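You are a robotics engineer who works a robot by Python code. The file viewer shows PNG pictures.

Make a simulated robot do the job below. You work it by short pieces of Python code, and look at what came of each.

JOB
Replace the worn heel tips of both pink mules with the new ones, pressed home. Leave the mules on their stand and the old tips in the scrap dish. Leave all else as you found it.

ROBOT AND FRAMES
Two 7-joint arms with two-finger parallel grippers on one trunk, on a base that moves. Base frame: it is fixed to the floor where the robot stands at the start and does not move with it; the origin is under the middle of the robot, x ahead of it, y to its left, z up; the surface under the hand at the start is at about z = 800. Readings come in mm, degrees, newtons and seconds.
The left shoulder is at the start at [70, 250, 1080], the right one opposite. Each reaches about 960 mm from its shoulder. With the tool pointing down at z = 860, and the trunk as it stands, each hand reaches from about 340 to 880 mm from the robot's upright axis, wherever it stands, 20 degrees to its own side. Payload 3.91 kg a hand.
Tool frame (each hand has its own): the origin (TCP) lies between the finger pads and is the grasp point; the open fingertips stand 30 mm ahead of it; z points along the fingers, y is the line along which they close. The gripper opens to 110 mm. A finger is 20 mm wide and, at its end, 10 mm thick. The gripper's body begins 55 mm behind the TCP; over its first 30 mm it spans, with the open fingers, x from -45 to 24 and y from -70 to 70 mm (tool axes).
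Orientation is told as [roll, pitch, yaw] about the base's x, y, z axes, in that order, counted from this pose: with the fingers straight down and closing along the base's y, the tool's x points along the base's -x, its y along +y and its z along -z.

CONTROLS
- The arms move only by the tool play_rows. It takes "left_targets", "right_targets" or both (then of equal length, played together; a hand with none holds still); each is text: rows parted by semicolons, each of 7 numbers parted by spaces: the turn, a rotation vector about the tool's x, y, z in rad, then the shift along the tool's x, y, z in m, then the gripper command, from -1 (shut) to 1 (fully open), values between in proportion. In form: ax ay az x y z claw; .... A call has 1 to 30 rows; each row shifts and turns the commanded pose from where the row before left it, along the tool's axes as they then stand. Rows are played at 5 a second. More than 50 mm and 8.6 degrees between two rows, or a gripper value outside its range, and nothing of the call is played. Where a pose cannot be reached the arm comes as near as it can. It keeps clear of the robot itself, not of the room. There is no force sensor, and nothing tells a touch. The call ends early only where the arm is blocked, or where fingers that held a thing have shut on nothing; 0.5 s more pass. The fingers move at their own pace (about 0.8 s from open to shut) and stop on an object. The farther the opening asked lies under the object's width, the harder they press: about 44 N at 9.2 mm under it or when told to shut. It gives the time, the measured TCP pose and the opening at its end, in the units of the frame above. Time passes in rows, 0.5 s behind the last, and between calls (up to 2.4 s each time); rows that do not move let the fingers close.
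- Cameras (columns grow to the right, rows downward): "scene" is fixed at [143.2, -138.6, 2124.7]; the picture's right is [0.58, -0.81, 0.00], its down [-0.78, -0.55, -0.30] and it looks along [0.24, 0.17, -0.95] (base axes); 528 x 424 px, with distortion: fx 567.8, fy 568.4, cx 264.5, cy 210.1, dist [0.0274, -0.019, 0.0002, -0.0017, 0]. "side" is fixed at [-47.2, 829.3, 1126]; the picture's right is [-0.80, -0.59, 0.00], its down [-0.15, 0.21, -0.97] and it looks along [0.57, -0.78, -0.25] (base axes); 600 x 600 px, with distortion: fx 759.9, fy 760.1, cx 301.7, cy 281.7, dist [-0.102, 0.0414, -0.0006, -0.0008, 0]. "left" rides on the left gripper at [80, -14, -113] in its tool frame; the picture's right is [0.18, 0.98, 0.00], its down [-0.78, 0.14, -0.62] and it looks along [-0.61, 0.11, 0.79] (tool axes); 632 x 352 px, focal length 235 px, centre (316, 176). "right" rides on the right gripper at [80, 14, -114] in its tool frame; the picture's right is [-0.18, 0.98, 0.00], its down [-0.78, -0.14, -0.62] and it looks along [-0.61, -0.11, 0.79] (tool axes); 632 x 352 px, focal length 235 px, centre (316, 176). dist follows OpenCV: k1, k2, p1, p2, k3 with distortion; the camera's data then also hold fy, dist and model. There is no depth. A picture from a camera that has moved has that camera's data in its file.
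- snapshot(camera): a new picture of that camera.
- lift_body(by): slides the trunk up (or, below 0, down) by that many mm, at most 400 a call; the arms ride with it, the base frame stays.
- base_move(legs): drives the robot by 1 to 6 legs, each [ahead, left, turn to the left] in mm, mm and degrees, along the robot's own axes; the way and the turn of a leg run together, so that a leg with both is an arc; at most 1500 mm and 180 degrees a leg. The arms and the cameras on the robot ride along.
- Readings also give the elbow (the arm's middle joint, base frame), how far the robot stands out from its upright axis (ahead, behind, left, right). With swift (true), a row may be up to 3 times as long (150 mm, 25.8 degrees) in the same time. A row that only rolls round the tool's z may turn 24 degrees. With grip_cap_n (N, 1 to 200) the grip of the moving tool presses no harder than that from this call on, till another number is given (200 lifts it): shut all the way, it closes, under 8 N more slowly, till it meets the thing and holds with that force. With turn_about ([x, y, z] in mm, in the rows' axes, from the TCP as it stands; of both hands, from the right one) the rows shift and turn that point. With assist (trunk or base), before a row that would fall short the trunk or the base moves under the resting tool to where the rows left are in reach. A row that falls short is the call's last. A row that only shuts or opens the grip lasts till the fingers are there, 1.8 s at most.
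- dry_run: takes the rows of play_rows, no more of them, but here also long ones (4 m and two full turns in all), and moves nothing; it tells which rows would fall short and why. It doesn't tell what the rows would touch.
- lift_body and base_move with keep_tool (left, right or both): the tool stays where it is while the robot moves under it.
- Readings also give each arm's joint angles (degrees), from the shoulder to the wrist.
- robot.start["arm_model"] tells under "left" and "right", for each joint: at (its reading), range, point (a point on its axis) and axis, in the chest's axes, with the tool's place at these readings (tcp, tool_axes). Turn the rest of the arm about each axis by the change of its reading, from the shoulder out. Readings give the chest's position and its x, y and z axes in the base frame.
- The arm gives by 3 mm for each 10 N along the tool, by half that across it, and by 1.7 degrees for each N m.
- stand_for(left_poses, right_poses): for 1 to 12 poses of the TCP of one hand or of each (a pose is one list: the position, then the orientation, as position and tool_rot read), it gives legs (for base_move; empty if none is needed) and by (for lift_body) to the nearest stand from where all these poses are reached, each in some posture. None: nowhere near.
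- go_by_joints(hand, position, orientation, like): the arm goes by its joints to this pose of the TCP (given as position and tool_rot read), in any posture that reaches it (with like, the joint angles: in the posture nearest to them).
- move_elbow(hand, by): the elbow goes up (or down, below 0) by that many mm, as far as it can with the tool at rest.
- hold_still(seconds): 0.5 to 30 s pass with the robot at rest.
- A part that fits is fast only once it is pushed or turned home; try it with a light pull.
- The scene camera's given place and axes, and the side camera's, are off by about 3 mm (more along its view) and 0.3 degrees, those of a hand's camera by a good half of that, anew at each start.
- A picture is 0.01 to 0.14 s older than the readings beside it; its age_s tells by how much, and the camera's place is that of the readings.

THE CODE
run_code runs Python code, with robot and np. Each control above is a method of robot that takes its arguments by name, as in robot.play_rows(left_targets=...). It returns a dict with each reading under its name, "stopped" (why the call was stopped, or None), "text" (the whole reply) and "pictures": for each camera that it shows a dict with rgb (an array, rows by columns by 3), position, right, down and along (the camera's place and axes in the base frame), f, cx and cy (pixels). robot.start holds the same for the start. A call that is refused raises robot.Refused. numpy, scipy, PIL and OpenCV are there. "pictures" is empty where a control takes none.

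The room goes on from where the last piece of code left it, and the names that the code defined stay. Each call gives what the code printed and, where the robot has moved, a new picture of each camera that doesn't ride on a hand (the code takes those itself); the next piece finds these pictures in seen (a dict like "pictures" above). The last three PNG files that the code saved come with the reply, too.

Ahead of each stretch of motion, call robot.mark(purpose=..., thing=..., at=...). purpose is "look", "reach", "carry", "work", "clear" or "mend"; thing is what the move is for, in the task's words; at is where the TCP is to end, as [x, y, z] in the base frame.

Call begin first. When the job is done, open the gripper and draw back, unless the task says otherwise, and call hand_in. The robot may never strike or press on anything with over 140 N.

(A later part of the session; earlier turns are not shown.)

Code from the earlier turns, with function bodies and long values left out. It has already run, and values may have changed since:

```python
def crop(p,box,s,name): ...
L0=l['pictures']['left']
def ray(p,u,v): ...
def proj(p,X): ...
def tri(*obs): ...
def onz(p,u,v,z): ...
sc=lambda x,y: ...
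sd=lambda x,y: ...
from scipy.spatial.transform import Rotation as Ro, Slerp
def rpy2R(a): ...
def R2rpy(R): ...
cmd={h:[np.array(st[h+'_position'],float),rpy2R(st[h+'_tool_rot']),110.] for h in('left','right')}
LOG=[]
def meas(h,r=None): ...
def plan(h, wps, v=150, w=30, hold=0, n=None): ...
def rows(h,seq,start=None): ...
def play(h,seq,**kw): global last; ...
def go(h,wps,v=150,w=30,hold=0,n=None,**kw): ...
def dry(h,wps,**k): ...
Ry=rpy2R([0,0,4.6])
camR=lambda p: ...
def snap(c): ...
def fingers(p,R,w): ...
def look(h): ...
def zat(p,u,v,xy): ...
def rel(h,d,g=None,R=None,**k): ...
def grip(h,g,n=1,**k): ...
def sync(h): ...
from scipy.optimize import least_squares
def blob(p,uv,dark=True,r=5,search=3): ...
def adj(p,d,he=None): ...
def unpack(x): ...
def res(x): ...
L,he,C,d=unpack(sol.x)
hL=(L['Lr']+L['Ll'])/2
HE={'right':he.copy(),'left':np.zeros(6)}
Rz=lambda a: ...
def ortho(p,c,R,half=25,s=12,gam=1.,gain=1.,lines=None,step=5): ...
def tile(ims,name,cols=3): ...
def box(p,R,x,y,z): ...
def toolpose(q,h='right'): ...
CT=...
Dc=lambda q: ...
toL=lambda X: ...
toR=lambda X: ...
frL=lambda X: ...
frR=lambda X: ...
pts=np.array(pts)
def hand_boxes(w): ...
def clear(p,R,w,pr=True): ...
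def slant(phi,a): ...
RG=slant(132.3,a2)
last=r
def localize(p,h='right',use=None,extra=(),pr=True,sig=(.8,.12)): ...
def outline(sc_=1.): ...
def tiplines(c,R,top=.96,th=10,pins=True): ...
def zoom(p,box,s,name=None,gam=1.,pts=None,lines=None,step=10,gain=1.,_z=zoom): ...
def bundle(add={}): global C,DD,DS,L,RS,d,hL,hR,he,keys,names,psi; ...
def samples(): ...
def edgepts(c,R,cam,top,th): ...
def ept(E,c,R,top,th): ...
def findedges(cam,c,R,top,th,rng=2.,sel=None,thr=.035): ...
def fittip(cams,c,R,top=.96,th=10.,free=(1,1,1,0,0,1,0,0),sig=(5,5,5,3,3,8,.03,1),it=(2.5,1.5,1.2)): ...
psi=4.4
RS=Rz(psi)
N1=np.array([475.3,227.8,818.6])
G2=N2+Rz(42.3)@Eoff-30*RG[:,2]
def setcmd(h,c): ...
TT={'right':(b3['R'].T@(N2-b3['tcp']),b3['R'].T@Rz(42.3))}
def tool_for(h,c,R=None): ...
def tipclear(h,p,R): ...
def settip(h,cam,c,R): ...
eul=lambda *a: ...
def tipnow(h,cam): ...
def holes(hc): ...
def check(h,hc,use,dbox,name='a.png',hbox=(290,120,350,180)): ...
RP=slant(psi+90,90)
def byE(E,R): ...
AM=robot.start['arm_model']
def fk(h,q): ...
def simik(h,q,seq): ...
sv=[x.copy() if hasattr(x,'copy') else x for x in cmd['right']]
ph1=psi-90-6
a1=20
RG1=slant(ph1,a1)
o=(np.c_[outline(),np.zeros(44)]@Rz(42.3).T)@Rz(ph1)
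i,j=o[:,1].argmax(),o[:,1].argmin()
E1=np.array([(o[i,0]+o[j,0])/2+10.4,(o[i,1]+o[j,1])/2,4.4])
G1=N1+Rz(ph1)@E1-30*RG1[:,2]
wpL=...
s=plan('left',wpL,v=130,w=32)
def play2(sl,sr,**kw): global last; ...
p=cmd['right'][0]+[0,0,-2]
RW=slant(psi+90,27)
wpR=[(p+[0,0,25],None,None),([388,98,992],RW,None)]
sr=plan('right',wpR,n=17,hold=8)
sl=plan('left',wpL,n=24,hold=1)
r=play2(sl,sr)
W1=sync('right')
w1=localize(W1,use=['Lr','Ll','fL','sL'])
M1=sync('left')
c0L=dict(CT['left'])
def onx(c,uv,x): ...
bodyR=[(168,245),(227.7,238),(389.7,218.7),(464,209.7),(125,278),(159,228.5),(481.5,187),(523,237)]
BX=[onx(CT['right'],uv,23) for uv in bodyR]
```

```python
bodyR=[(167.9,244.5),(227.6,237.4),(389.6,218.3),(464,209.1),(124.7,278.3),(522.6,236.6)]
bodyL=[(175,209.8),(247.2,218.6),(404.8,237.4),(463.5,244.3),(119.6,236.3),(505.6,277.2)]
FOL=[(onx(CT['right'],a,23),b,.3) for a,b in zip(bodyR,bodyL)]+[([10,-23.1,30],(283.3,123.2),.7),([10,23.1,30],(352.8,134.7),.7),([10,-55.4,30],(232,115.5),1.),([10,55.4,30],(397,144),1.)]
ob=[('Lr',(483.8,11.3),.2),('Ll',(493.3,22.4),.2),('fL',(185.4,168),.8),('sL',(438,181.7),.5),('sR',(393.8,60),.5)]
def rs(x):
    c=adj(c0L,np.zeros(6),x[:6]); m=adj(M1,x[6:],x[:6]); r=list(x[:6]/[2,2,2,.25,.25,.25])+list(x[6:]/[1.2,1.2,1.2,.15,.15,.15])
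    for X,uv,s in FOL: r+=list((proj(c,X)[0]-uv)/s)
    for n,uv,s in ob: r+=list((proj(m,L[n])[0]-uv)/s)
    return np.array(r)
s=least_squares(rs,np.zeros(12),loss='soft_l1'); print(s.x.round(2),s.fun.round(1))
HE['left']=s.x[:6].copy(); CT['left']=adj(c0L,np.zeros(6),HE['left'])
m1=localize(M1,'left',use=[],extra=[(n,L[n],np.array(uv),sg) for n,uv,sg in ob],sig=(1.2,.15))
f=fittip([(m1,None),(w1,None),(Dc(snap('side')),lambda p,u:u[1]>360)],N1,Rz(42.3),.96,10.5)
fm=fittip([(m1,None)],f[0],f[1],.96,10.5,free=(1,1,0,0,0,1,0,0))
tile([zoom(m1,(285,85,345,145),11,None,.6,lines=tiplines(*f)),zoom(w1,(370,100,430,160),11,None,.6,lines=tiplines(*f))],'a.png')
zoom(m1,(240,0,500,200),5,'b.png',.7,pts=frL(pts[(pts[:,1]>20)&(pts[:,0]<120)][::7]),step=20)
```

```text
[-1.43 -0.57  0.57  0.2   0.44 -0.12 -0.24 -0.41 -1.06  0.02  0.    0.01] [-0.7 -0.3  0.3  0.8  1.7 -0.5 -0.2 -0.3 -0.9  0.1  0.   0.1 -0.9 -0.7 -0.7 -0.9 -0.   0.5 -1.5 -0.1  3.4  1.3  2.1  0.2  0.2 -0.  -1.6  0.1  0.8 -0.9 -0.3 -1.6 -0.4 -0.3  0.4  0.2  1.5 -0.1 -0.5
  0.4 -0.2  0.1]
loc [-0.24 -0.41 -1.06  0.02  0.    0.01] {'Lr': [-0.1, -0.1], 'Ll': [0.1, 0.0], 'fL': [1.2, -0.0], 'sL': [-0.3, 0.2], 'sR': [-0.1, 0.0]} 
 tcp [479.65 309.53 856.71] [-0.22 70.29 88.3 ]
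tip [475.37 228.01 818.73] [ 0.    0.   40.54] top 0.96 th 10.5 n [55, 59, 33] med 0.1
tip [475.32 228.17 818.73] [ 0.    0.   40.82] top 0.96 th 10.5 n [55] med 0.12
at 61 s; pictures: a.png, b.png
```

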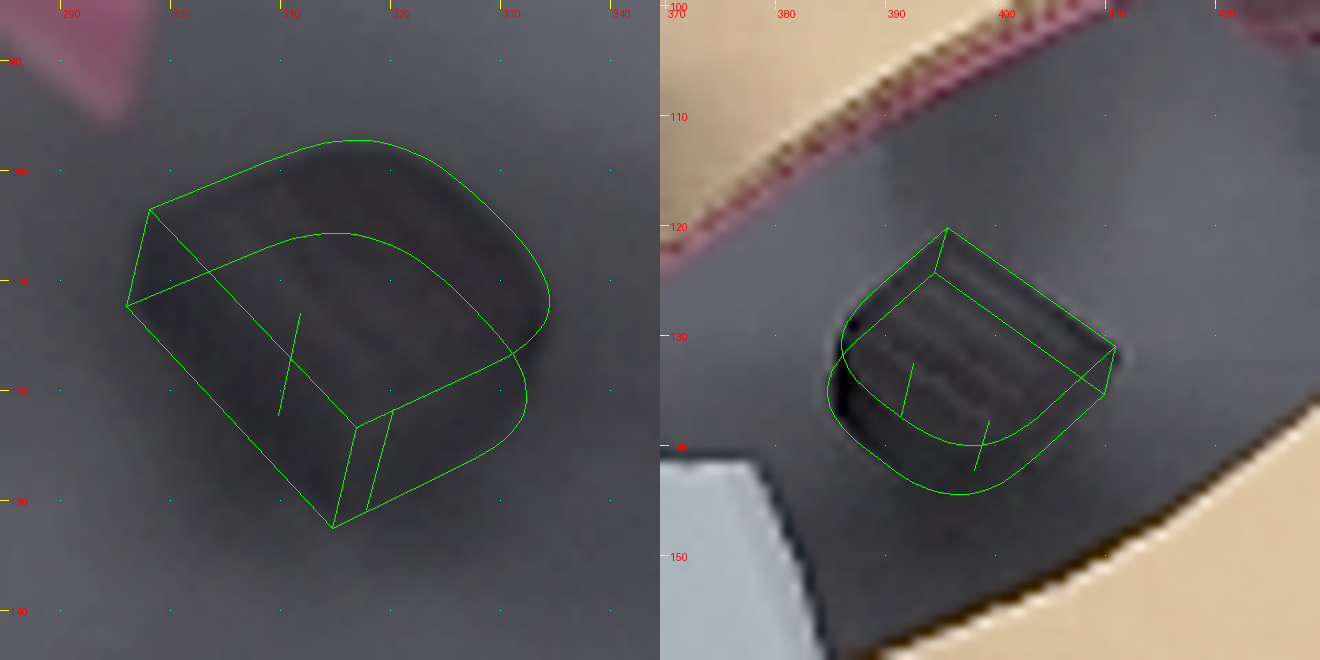

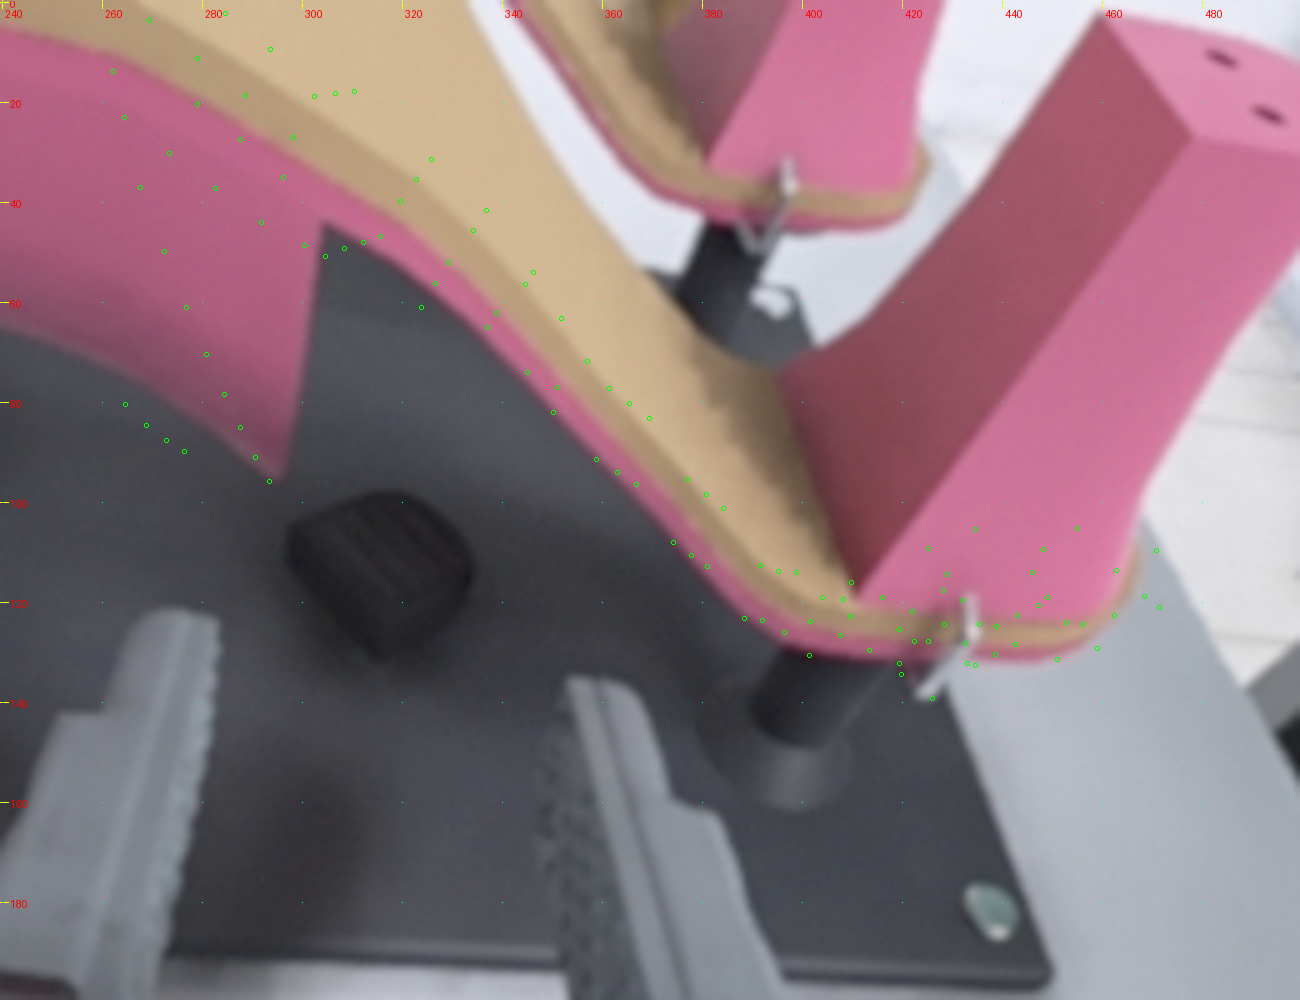

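```python
N1=np.array([475.35,228,818.7]); G1=N1+Rz(ph1)@E1-30*RG1[:,2]
setcmd('left',m1)
wp=[(G1-40*RG1[:,2]+[0,0,-6],RG1,45),(G1,RG1,45)]
s=plan('left',wp,v=45,hold=1)
print([int(min(v[0] for k,v in clear(p,R,46,False).items())) for p,R,g in s]); print(simik('left',last['left_joint angles'],s)[-1])
r=play('left',s); print(r['left_elbow'])
M2=sync('left'); m2=localize(M2,'left',use=['sL','sR','fL']); w2=localize(snap('right'),use=['Lr','Ll','fL']); D=Dc(snap('side'))
print('to go',(RG1.T@(G1-m2['tcp'])).round(1))
ln=fingers(m2['tcp'],m2['R'],46.2)+tiplines(N1,Rz(41),.96,10.5)
tile([zoom(m2,(255,100,375,190),6,None,.6,lines=ln),zoom(w2,(360,95,440,165),9,None,.6,lines=ln),zoom(D,(200,330,300,400),7,None,.6,lines=ln),zoom(w2,(360,95,440,165),9,None,.6)],'a.png',2)
zoom(m2,(0,0,632,352),2.5,'b.png',0.7,step=50)
```

```text
[16, 16, 18, 18, 17, 16, 16, 14, 13, 12, 12]
(array([  83.,   71., -111.,  108.,  164.,  -48.,   74.]), array([ 214.,  623., 1057.]))
left t 63.4 pos [477.7 244.1 833.9] rot [-0.9, 69.8, 87.4] w 45.4 | err [ 0.2 -1.2  0.5] [ 0.19 -0.32 -0.15] q [72.2, 72.8, -96.7, 109.5, 157.0, -48.5, 79.7]
[199.3, 626.5, 1032.2]
pose [477.7 244.8 834.3] [-0.99 69.96 87.38] err [ 0.2 -0.5  1. ]
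loc [0. 0. 0. 0. 0. 0.] {} 
 tcp [477.7  245.49 834.78] [-1.08 70.12 87.36]
loc [ 0.64  0.22 -0.54 -0.03  0.07 -0.02] {'Lr': [0.1, 0.0], 'Ll': [0.0, -0.1], 'fL': [-0.6, 0.1]} 
 tcp [387.8  100.75 991.33] [ -0.03  62.58 -85.57]
to go [-1.3  0.2  0.7]
at 63 s; pictures: scene, side, a.png, b.png
```

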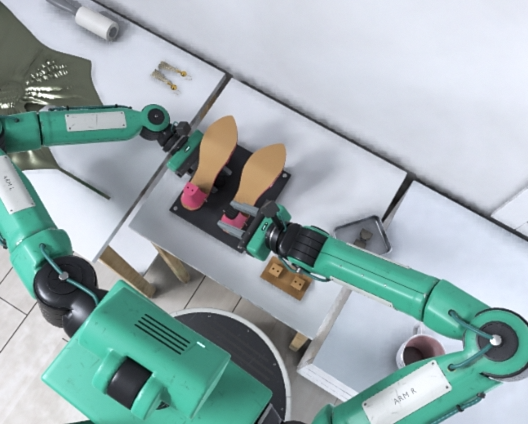

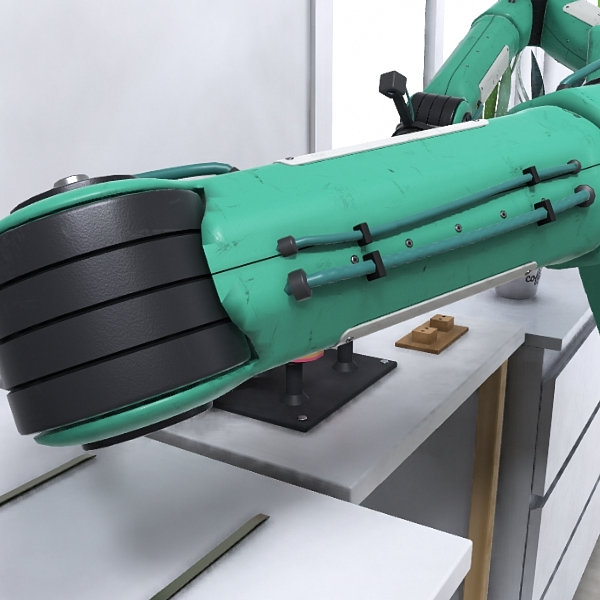

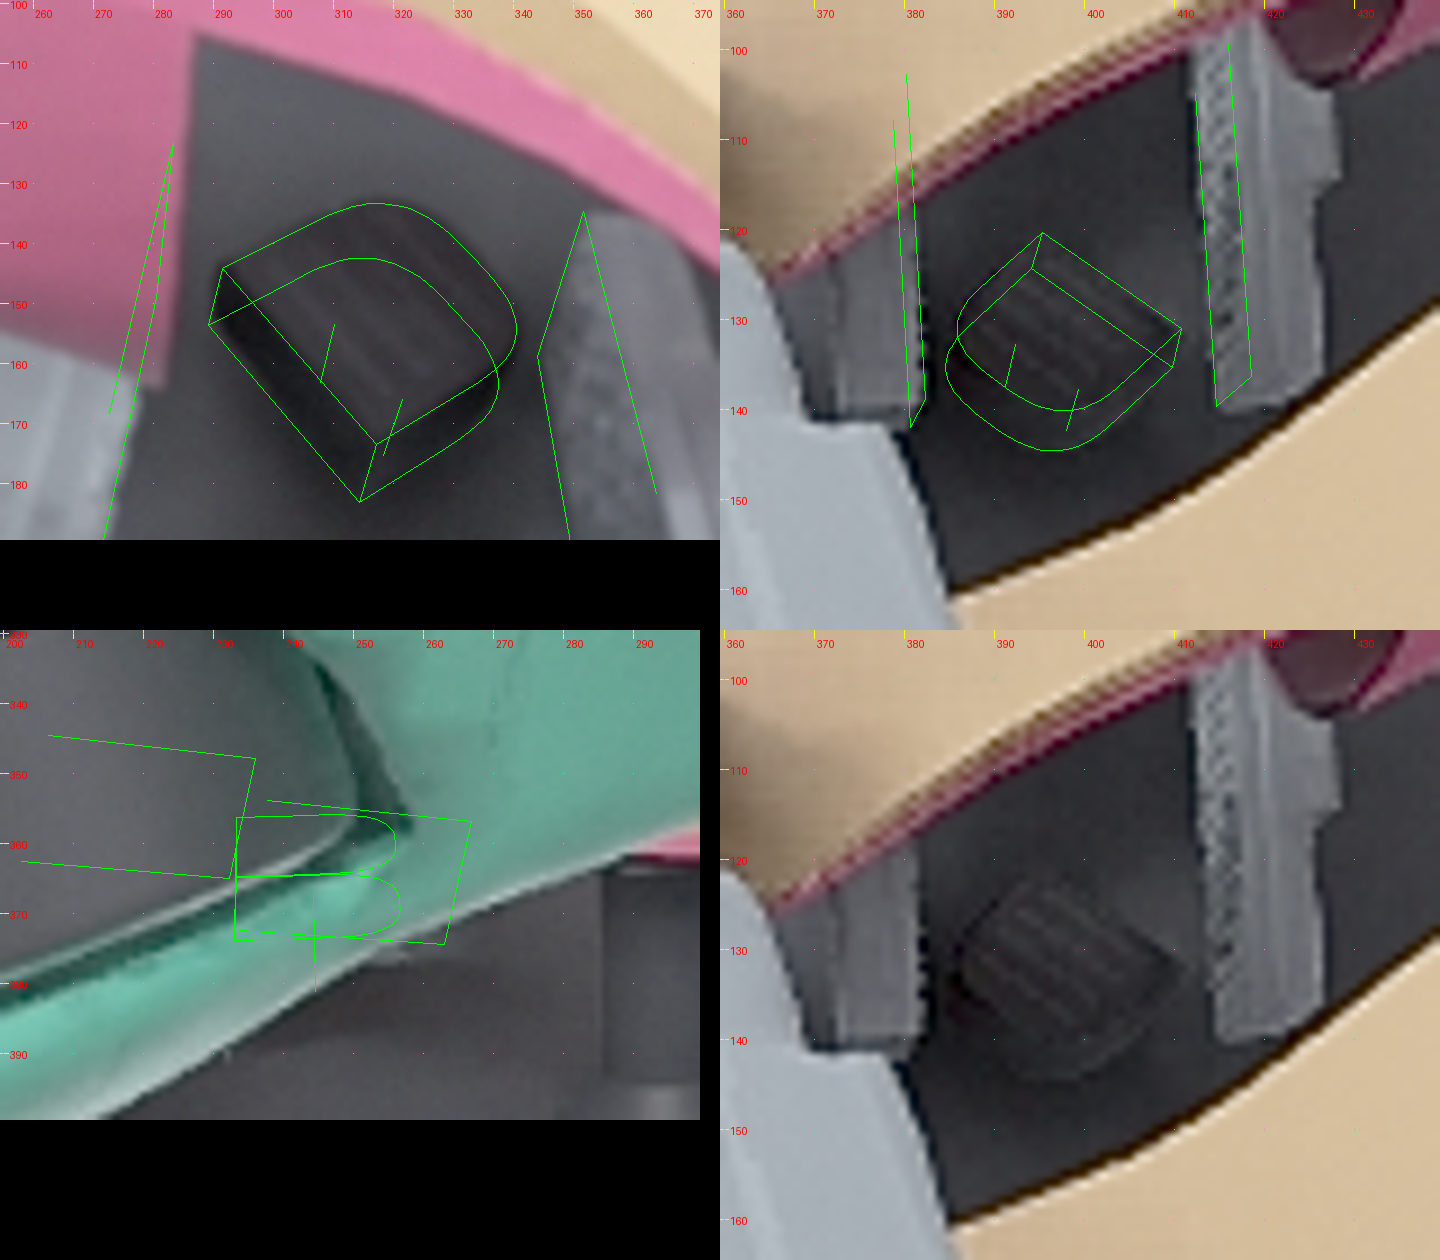

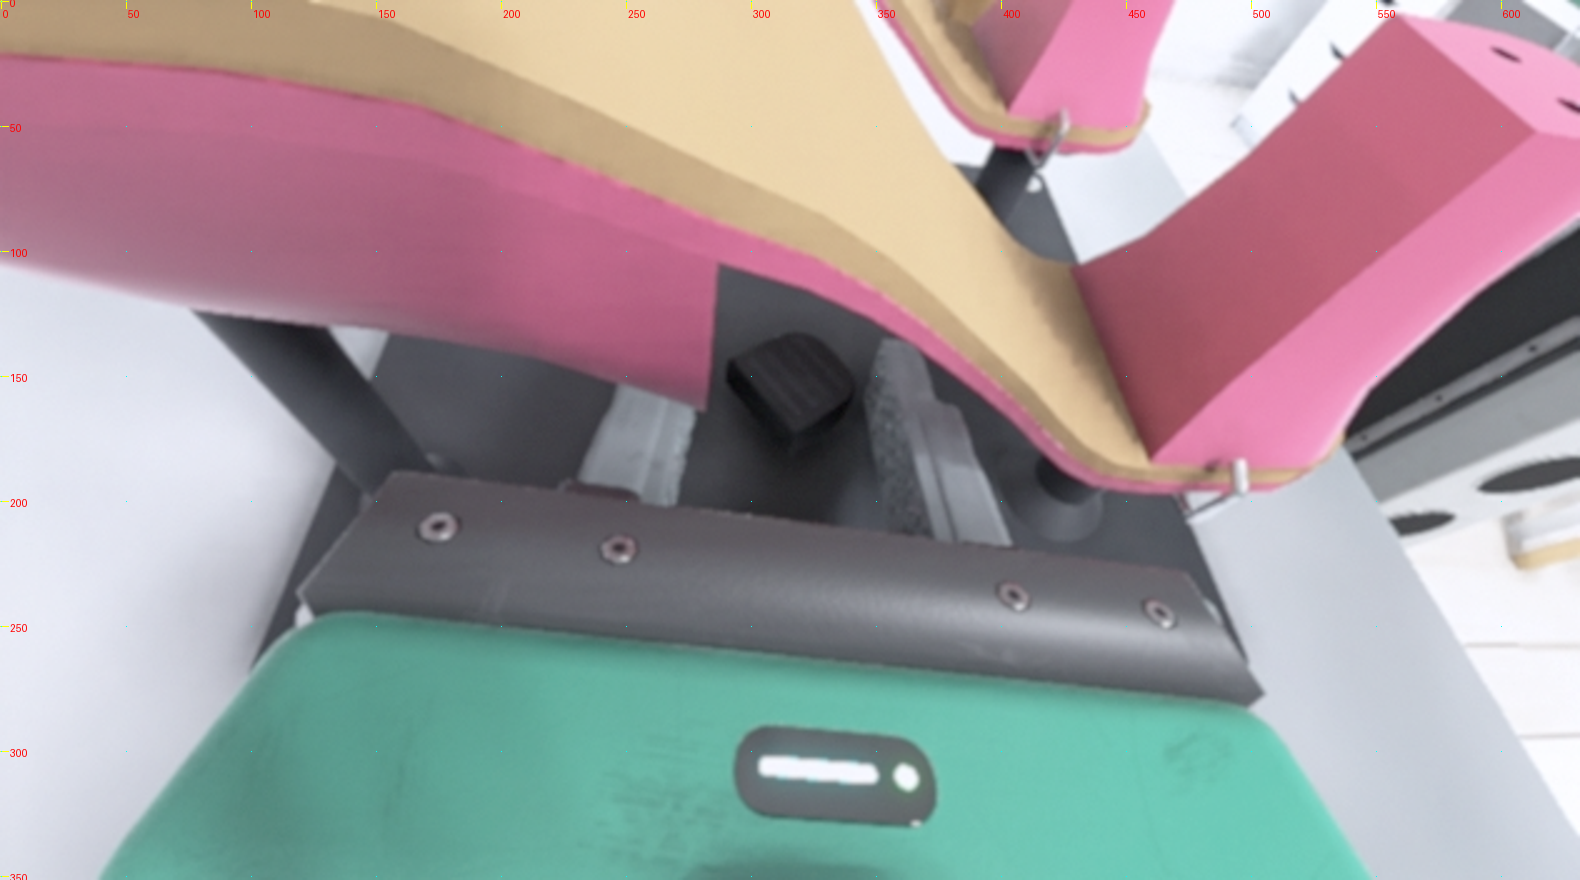

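```python
r=grip('left',0,grip_cap_n=30)
M3=sync('left'); m3=localize(M3,'left',use=['Lr']); w3=localize(snap('right'),use=['Lr','Ll','fL'])
f=fittip([(m3,lambda p,u:294<u[0]<336),(w3,lambda p,u:387<u[0]<408)],N1,Rz(41),.96,10.5,free=(1,1,1,1,1,1,0,0),sig=(2,2,1,2,2,8,.02,.5))
tile([zoom(m3,(265,110,365,190),7,None,.6,lines=tiplines(*f)),zoom(w3,(370,105,430,155),11,None,.6,lines=tiplines(*f)),zoom(m3,(265,110,365,190),7,None,.6),zoom(w3,(370,105,430,155),11,None,.6)],'a.png',2)
```

```text
left t 64.8 pos [477.2 244.3 833.6] rot [-0.4, 70.0, 88.1] w 32.9 | err [-0.5 -0.5 -0.7] [-0.03  0.2   0.16] q [72.1, 72.9, -96.7, 109.5, 157.3, -48.7, 79.6]
pose [477.1 245.5 833.8] [-0.45 70.14 87.99] err [-0.6  0.7 -0.5]
loc [ 1.1  -0.76 -0.99  0.02 -0.03  0.05] {'Lr': [-0.0, -0.0]} 
 tcp [478.29 245.95 833.03] [-0.59 70.26 87.85]
loc [ 1.11  1.23  0.07  0.02  0.11 -0.07] {'Lr': [-0.0, 0.0], 'Ll': [0.2, -0.1], 'fL': [-0.8, 0.4]} 
 tcp [387.91 100.27 991.28] [  0.13  62.63 -85.43]
tip [476.06 228.22 818.62] [ 0.17 -0.75 40.26] top 0.96 th 10.5 n [64, 47] med 0.2
at 65 s; pictures: scene, side, a.png
```

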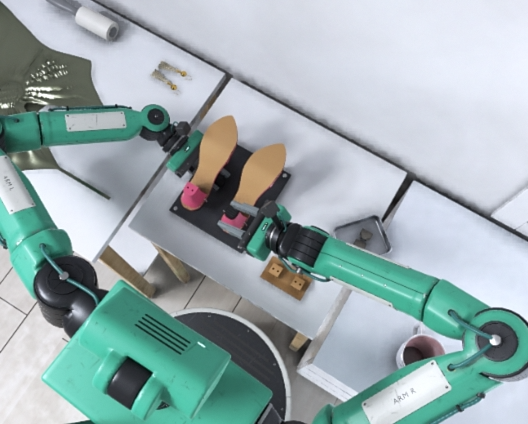

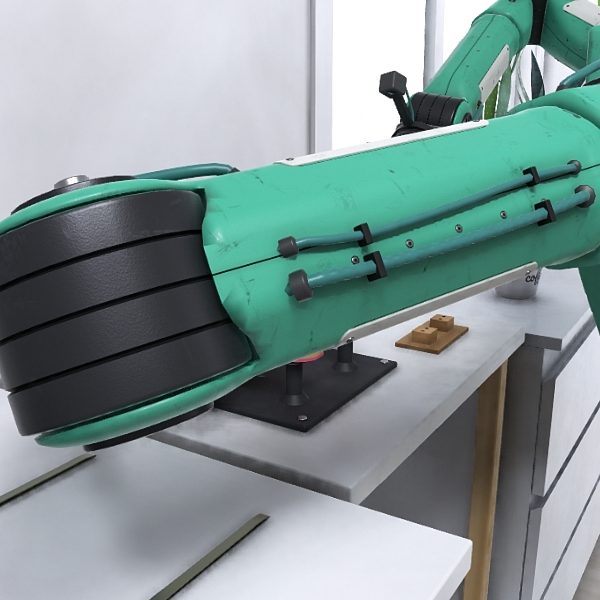

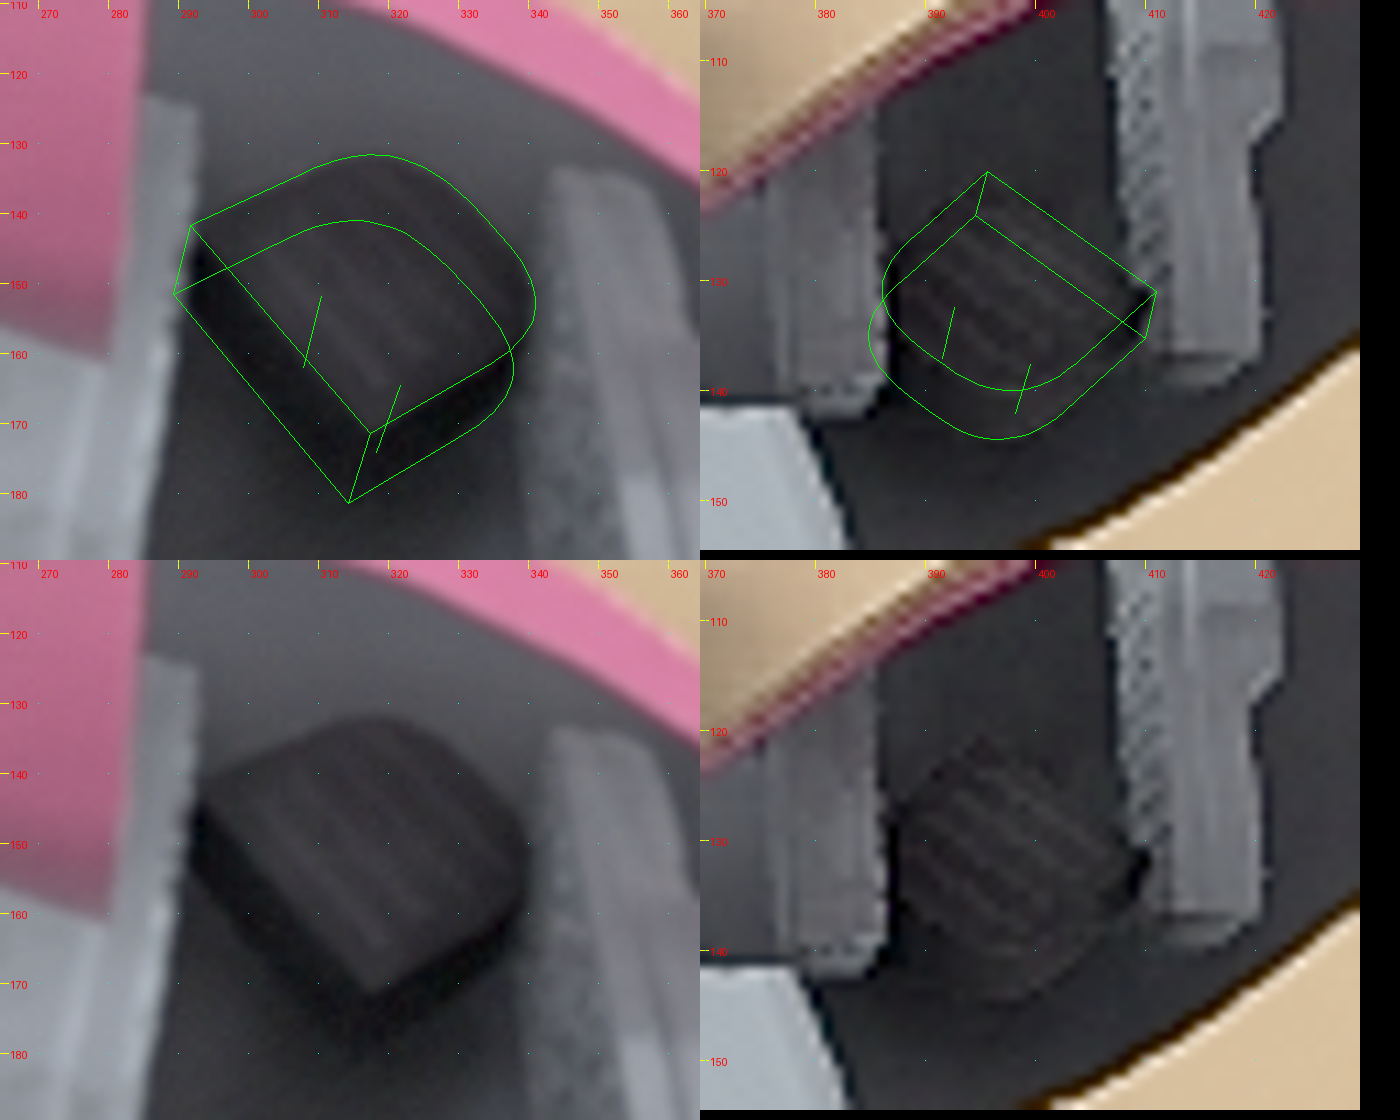

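```python
settip('left',m3,f[0],Rz(40.5)); setcmd('left',m3); print(TT['left'][0])
pI,RI=tool_for('left',hL+[0,0,3]); print(pI,R2rpy(RI)); clear(pI,RI,34)
pH,RI=tool_for('left',hL+[0,0,19])
mid=Slerp([0,1],Ro.from_matrix(np.array([m3['R'],RI])))
zt=m3['R'][:,2]
wp=[(m3['tcp']-45*zt+[0,0,-4],None,None),(m3['tcp']-85*zt,None,None),(pH+[28,50,-4],mid(.7).as_matrix(),None),(pH+[8,14,2],RI,None),(pH,RI,None)]
s=plan('left',wp,v=80,w=28,hold=1)
print([(int(min(v[0] for k,v in clear(p,R,34,False).items())),int(tipclear('left',p,R))) for p,R,g in s])
for x in simik('left',last['left_joint angles'],s)[::3]: print(x)
dry('left',wp+[(pI,RI,None)])
```

```text
[-7.5465612   1.77786805 21.59466724]
[409.146901   254.25721118 941.70199639] [-0.59 70.26 51.75]
{'tip+': (0.1, 922), 'fin+': (11.0, 930), 'car+': (55.2, 946), 'tip-': (0.7, 922), 'fin-': (13.1, 931), 'car-': (38.5, 947), 'body': (19.7, 937), 'bodydoc': (-2.9, 918), 'wrist': (29.7, 938), 'cam': (105.1, 1025)}
[(14, 37), (15, 34), (16, 30), (17, 26), (18, 26), (20, 28), (25, 32), (21, 29), (12, 24), (6, 16), (2, 16), (6, 18), (21, 30), (34, 28), (27, 22), (10, 11), (11, 10), (11, 9), (11, 10), (11, 11), (11, 11)]
(array([ 71.,  72., -97., 108., 158., -49.,  78.]), array([ 202.,  625., 1035.]))
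(array([ 72.,  75., -96., 106., 159., -54.,  78.]), array([ 188.,  631., 1041.]))
(array([ 73.,  78., -95., 103., 160., -61.,  77.]), array([ 165.,  638., 1051.]))
(array([ 77.,  77., -94., 102., 158., -71.,  80.]), array([ 174.,  636., 1057.]))
(array([ 82.,  76., -91., 104., 157., -81.,  84.]), array([ 183.,  634., 1065.]))
(array([ 83.,  72., -91., 107., 157., -87.,  84.]), array([ 210.,  625., 1065.]))
(array([ 83.,  70., -91., 110., 156., -86.,  85.]), array([ 225.,  619., 1063.]))
every row is in reach
at 65 s; pictures: scene, side
```

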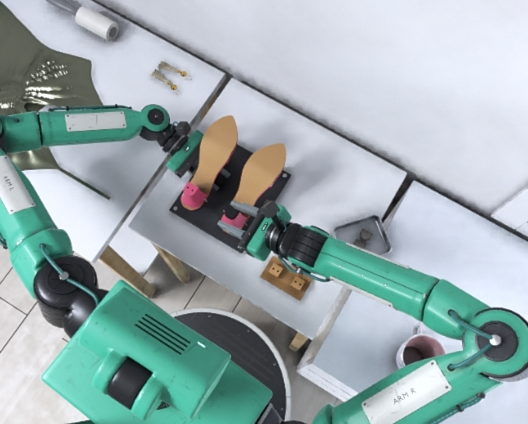

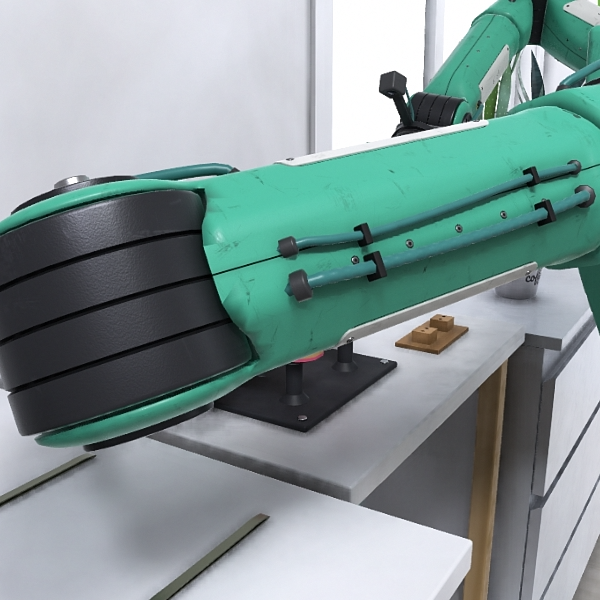

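```python
_hb=hand_boxes
def hand_boxes(w,_hb=_hb):
    B=_hb(w); B['bodydoc']=((-45,24),(-35,35),(-100,-55)); return B
clear(pI,RI,34)
wp=[(m3['tcp']-45*zt+[0,0,-4],None,None),(m3['tcp']-98*zt+[-3,0,-2],None,None),(pH+[26,62,-4],mid(.7).as_matrix(),None),(pH+[8,14,2],RI,None),(pH,RI,None)]
s=plan('left',wp,v=80,w=28,hold=1)
cl=[(int(min(v[0] for k,v in clear(p,R,34,False).items())),int(tipclear('left',p,R))) for p,R,g in s]; print(cl)
assert min(min(c) for c in cl)>=7
robot.mark(purpose='carry',thing='new heel tip to the left mule',at=list(pI.round()))
r=play('left',s); print(r['left_elbow'])
M4=sync('left'); m4=localize(M4,'left'); W4=snap('right'); w4=localize(W4,use=['Lr','Ll','fL'])
c_,R_=tipnow('left',m4); ln=tiplines(c_,R_,.96,10.5)+holes(hL)
tile([zoom(m4,(270,115,360,205),8,None,.7,lines=ln),zoom(w4,(305,40,365,100),12,None,.7,lines=ln),zoom(m4,(270,115,360,205),8,None,.7),zoom(w4,(305,40,365,100),12,None,.7)],'a.png',2)
zoom(m4,(0,0,632,352),2.5,'b.png',0.7,step=50,pts=np.array(list(L.values())))
```

```text
{'tip+': (0.1, 922), 'fin+': (11.0, 930), 'car+': (55.2, 946), 'tip-': (0.7, 922), 'fin-': (13.1, 931), 'car-': (38.5, 947), 'body': (19.7, 937), 'bodydoc': (9.3, 918), 'wrist': (29.7, 938), 'cam': (105.1, 1025)}
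[(14, 37), (15, 34), (16, 30), (17, 26), (18, 26), (21, 29), (29, 36), (34, 40), (28, 38), (20, 31), (15, 28), (16, 29), (21, 34), (32, 39), (40, 33), (28, 24), (20, 11), (17, 10), (15, 9), (15, 10), (14, 11), (14, 11)]
left t 69.4 pos [409.2 254.1 957.8] rot [0.7, 70.0, 53.1] w 32.9 | err [ 0.1 -0.2  0.1] [0.47 0.19 0.14] q [82.6, 70.3, -89.4, 111.0, 155.6, -85.3, 86.6]
[223.7, 620.0, 1060.5]
pose [409.  254.5 958. ] [ 0.75 70.14 53.12] err [-0.2  0.2  0.3]
loc [0. 0. 0. 0. 0. 0.] {} 
 tcp [408.71 254.84 958.15] [ 0.8  70.28 53.15]
loc [-0.18  0.13  0.01  0.02  0.02  0.03] {'fL': [-0.1, -0.0]} 
 tcp [386.91  99.11 991.29] [  0.26  62.62 -85.19]
at 69 s; pictures: scene, side, a.png, b.png
```

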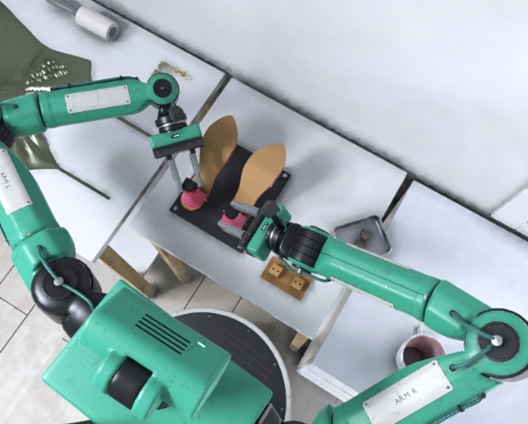

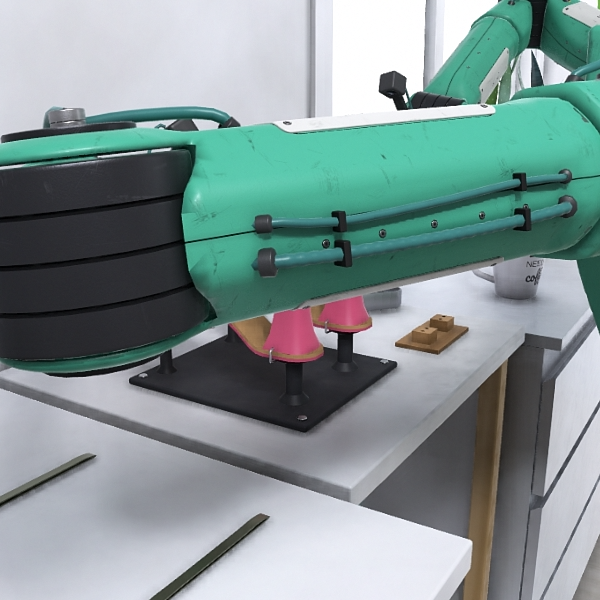

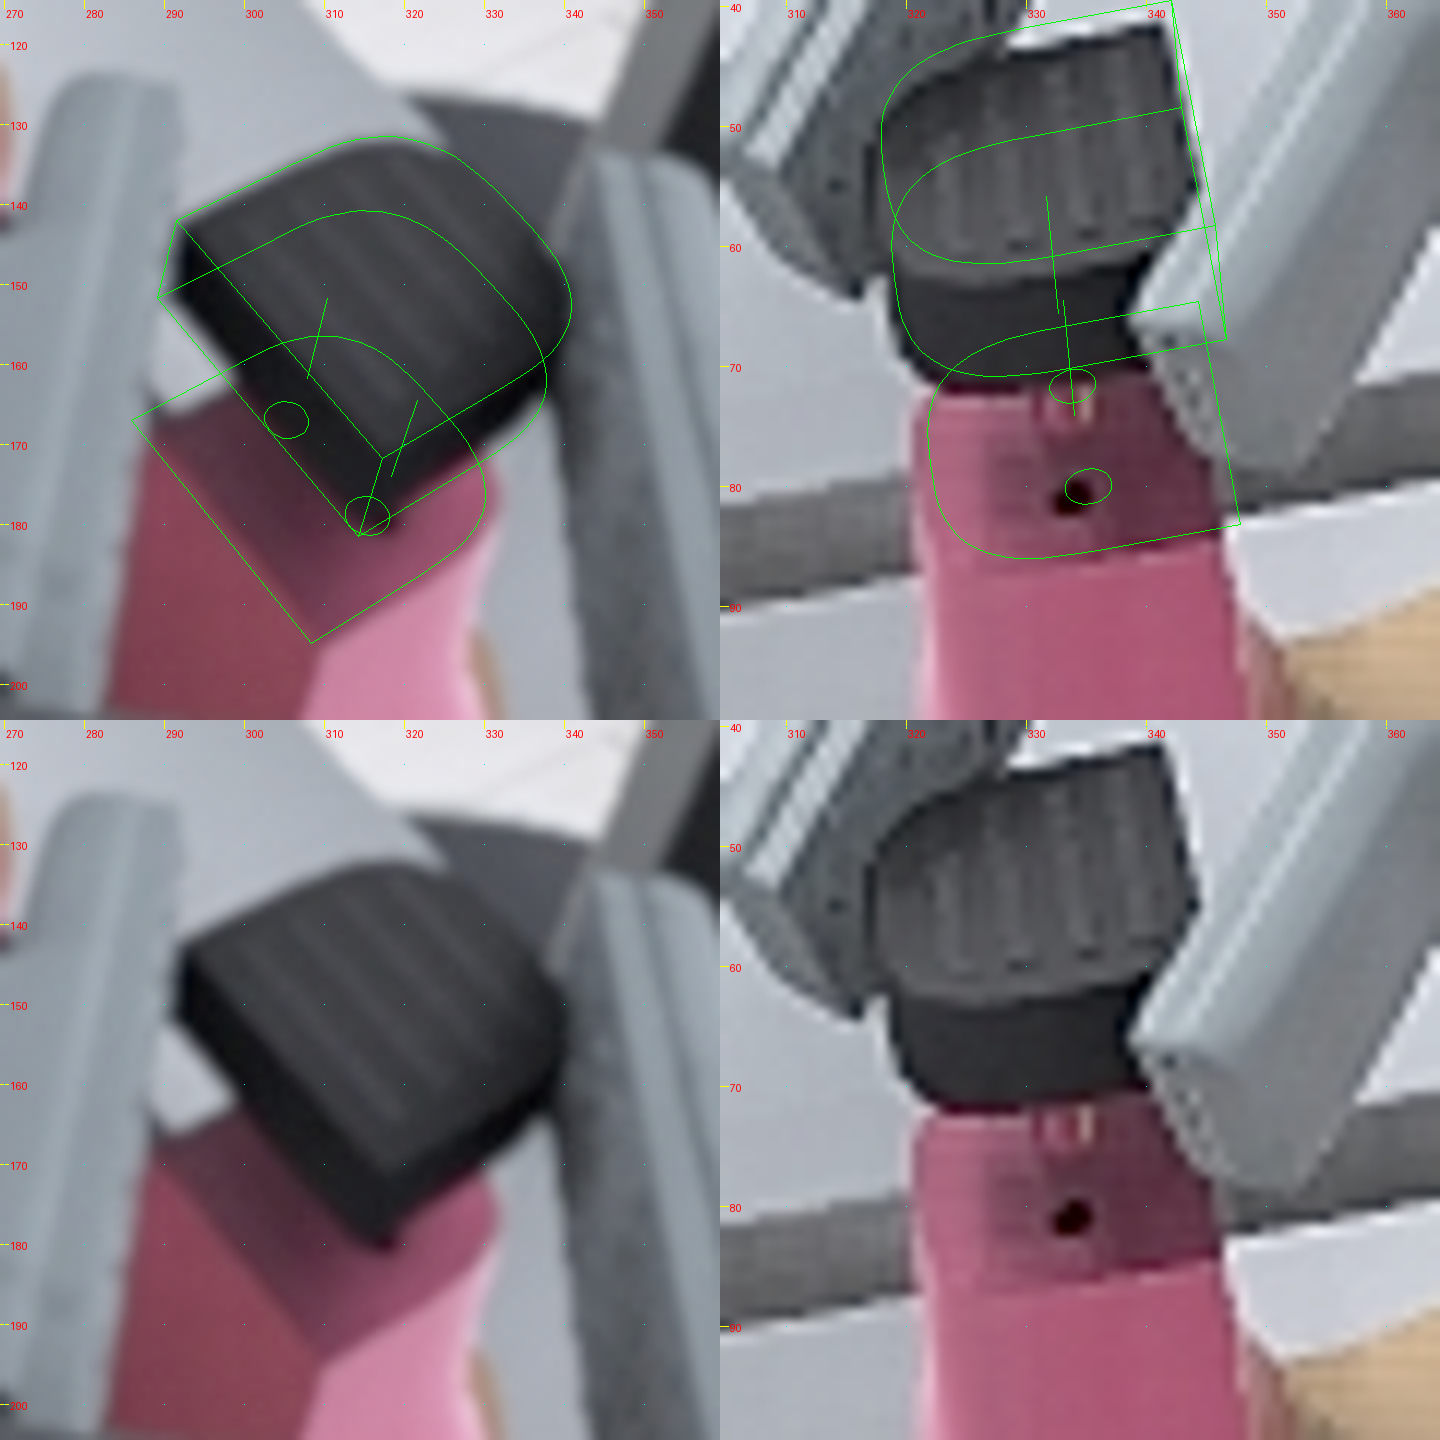

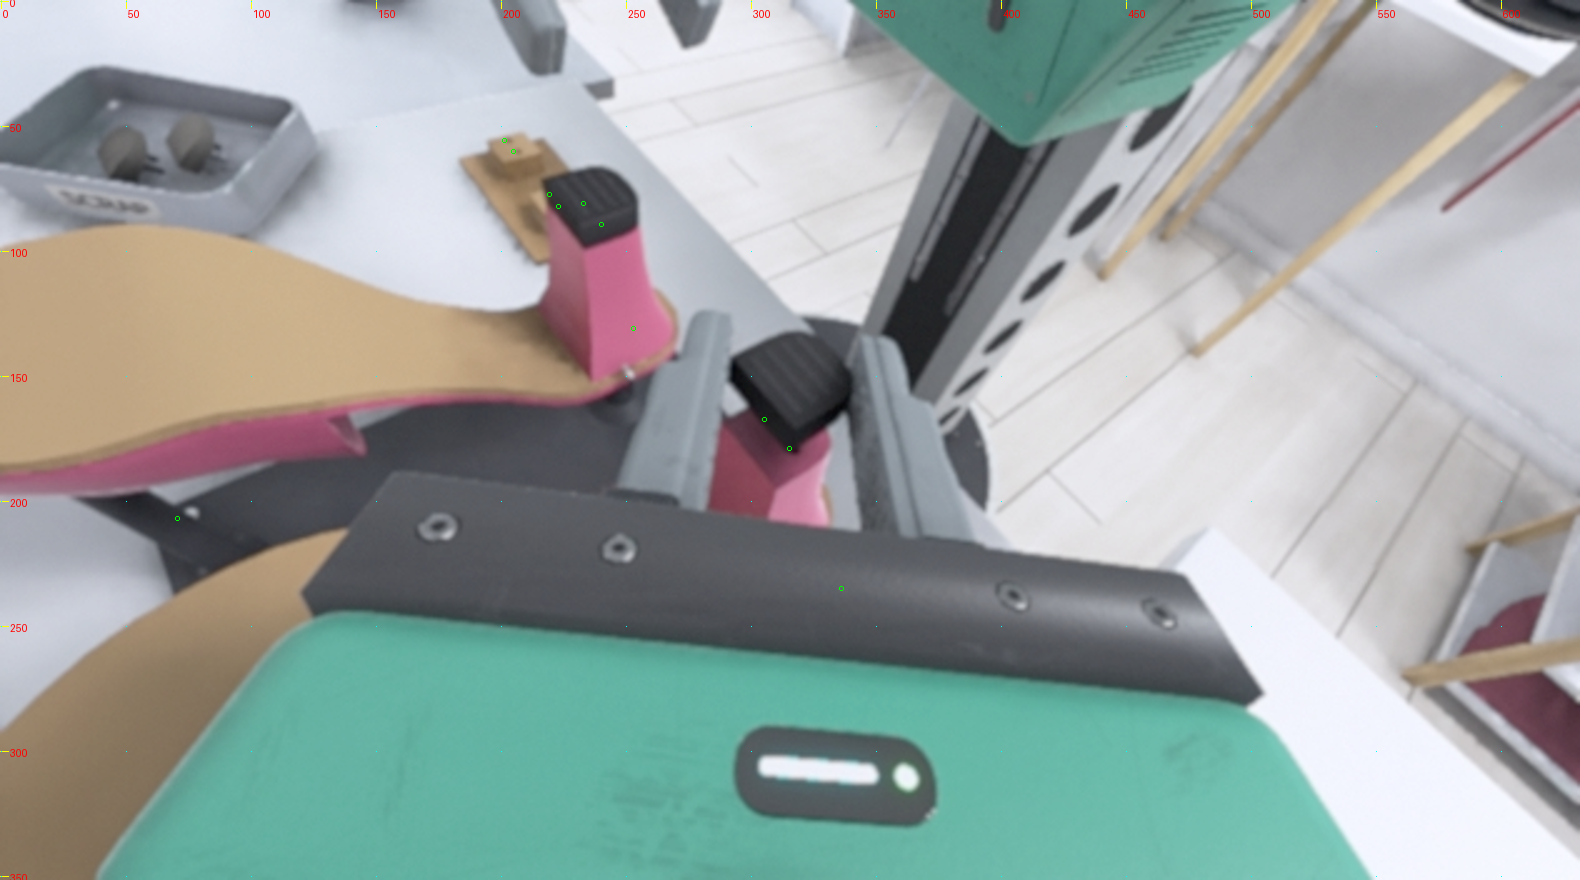

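```python
def locheel(raw,h,hc,sel,extra=(),x0=np.zeros(6)):
    x=np.array(x0,float)
    for rng in(3,1.5,1.2):
        cam=adj(raw,x,HE[h])
        F=findedges(cam,hc,RS,1.,0.,rng=rng,sel=sel,thr=.06); F=[a for a in F if a[0][1]==1]
        X=ept([a[0] for a in F],hc,RS,1.,0.)[0]
        def rs(x):
            c=adj(raw,x,HE[h]); r=[x/np.repeat((1.2,.15),3),((proj(c,X)-[a[1] for a in F])*[a[2] for a in F]).sum(1)/.4]
            for n,XX,b,s in extra: r.append((proj(c,XX)[0]-b)/s)
            return np.concatenate(r)
        s=least_squares(rs,x,loss='cauchy'); x=s.x
    c=adj(raw,x,HE[h]); c['tcp'],c['R']=toolpose(c,h); print(h,x.round(2),len(F),np.median(np.abs(s.fun[6:])*.4).round(2),c['tcp'].round(2),R2rpy(c['R'])); return c
m4=locheel(M4,'left',hL,lambda p,u:(p[0]>12 and p[1]>-11) or (p[1]>8 and p[0]>-12))
print(blob(W4,(333.7,80.8),r=4))
w4=locheel(W4,'right',hL,lambda p,u:(p[1]<-12 and p[0]<11) or (p[0]<-8 and p[1]<3),extra=[('Lr',L['Lr'],np.array([333.75,80.85]),.2)])
fL_=fittip([(m4,lambda p,u:293.5<u[0]<336),(w4,lambda p,u:not(p[0]>5 and p[1]<-3))],c_,R_,.95,10.7,free=(1,1,1,1,1,1,0,0),sig=(3,3,3,2,2,4,.02,.5))
f2_=fittip([(m4,lambda p,u:293.5<u[0]<336),(w4,lambda p,u:not(p[0]>5 and p[1]<-3))],c_,R_,.95,10.7,free=(1,1,1,0,0,1,1,1),sig=(3,3,3,2,2,4,.02,.5))
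for f_ in(fL_,f2_): print(RS.T@(f_[0]-hL),'pin ends',RS.T@(f_[0]+f_[1]@[0,0,-11]-hL))
ln=tiplines(*fL_)+holes(hL)
tile([zoom(m4,(270,115,360,205),8,None,.7,lines=ln),zoom(w4,(305,35,365,95),12,None,.7,lines=ln)],'a.png',2)
```

```text
left [ 1.24 -0.58  0.77 -0.02 -0.01 -0.  ] 32 0.12 [409.96 254.22 958.94] [ 0.74 70.3  53.09]
None
right [ 1.37  1.04  0.34  0.05 -0.02 -0.04] 21 0.21 [388.62 100.12 991.65] [  0.35  62.65 -85.18]
tip [397.17 240.9  943.87] [-0.06  0.68  4.51] top 0.95 th 10.7 n [72, 65] med 0.2
tip [397.25 240.92 944.32] [0.3  0.36 4.35] top 0.952 th 10.13 n [73, 65] med 0.19
[ 0.23721972 -0.36184831 19.57478446] pin ends [ 0.10759847 -0.37333595  8.5755542 ]
[ 0.3155641  -0.35168193 20.02386302] pin ends [ 0.2460357  -0.29408181  9.02423357]
at 69 s; pictures: a.png
```

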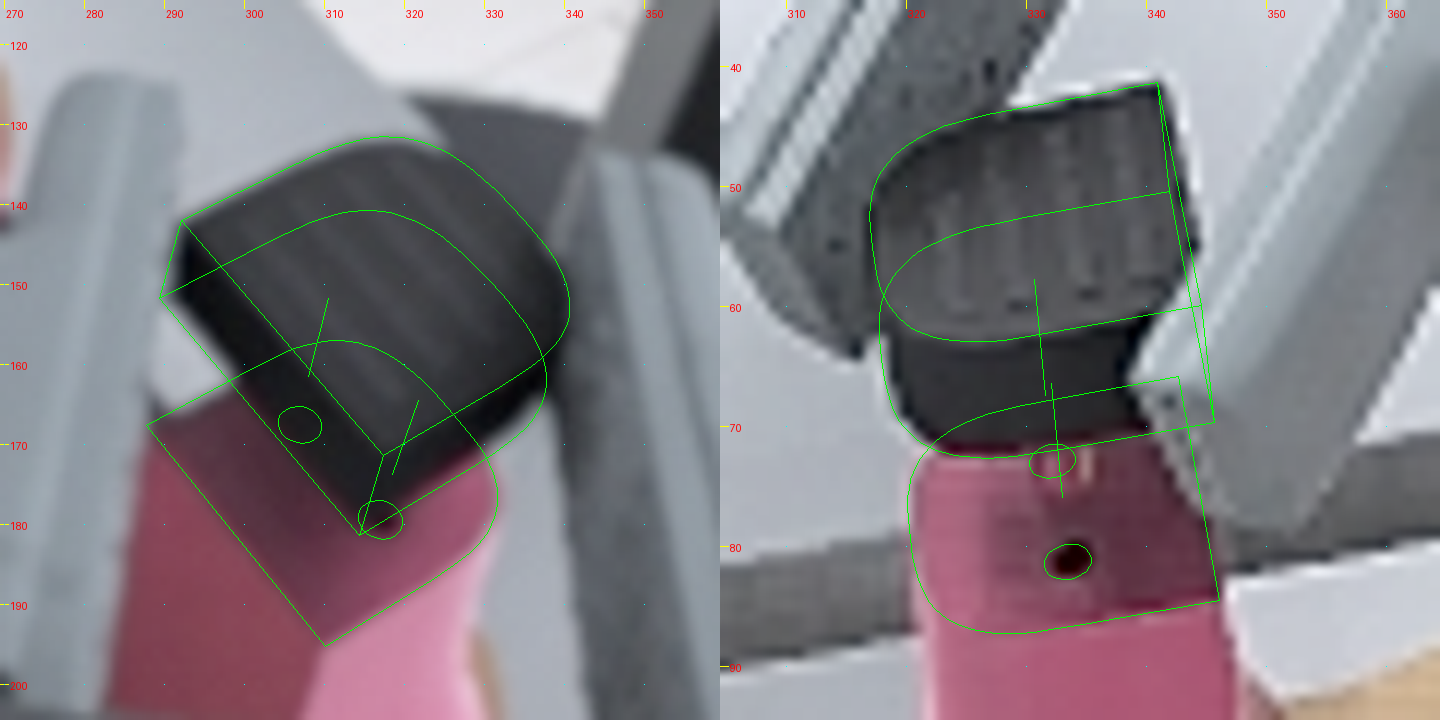

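```python
settip('left',m4,[397.35,240.9,944.1],eul(.1,.4,4.4)); setcmd('left',m4)
robot.mark(purpose='work',thing='new heel tip into the left heel',at=list(pI.round()))
pH,RI=tool_for('left',hL+[0,0,12.5])
r=go('left',[(pH,RI,None)],v=12,hold=1)
def checkL(fit=True):
    M=sync('left'); W=snap('right')
    m=locheel(M,'left',hL,lambda p,u:(p[0]>12 and p[1]>-9) or (p[1]>11 and p[0]>-8),x0=[1,-.5,.7,0,0,0])
    w=locheel(W,'right',hL,lambda p,u:(p[1]<-12 and p[0]<6) or (p[0]<-8 and p[1]<-4),x0=[1,1,0,0,0,0])
    c_,R_=tipnow('left',m); print('by hand',(RS.T@(c_-hL)).round(2),Ro.from_matrix(RS.T@R_).as_euler('xyz',degrees=True).round(2))
    f_=fittip([(m,lambda p,u:293.5<u[0]<336),(w,lambda p,u:not(p[0]>5 and p[1]<-3))],c_,R_,.952,10.3,free=(1,1,1,1,1,1,0,0),sig=(3,3,3,2,2,4,.02,.5),it=(1.5,1.2))
    print('fit',(RS.T@(f_[0]-hL)).round(2),'pin ends',(RS.T@(f_[0]+f_[1]@[0,0,-11]-hL)).round(2))
    ln=tiplines(*f_)+holes(hL)
    tile([zoom(m,(270,115,360,205),8,None,.7,lines=ln),zoom(w,(305,40,365,100),12,None,.7,lines=ln),zoom(m,(270,115,360,205),8,None,.7),zoom(w,(305,40,365,100),12,None,.7)],'a.png',2)
    return m,w,f_
m5,w5,f5=checkL()
```

```text
left t 70.5 pos [408.2 252.5 952.8] rot [0.3, 69.6, 52.5] w 32.9 | err [-1.2 -2.1  1.1] [ 0.53 -0.14 -0.17] q [82.1, 70.3, -89.5, 111.2, 154.8, -84.8, 86.0]
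pose [407.8 252.5 953.2] [ 0.28 69.72 52.6 ] err [-1.6 -2.1  1.5]
left [ 1.66  1.15 -0.32  0.03 -0.03 -0.02] 27 0.08 [409.18 253.71 953.22] [ 0.25 69.8  52.65]
right [ 0.94  0.72  0.59  0.06 -0.03 -0.03] 17 0.1 [388.09  99.82 991.92] [  0.36  62.66 -85.16]
by hand [-0.28 -0.77 13.92] [ 0.36 -0.06  0.03]
tip [396.47 240.23 937.9 ] [ 0.24 -0.51  4.76] top 0.952 th 10.3 n [68, 63] med 0.12
fit [-0.52 -0.98 13.6 ] pin ends [-0.42 -0.93  2.6 ]
at 71 s; pictures: scene, side, a.png
```

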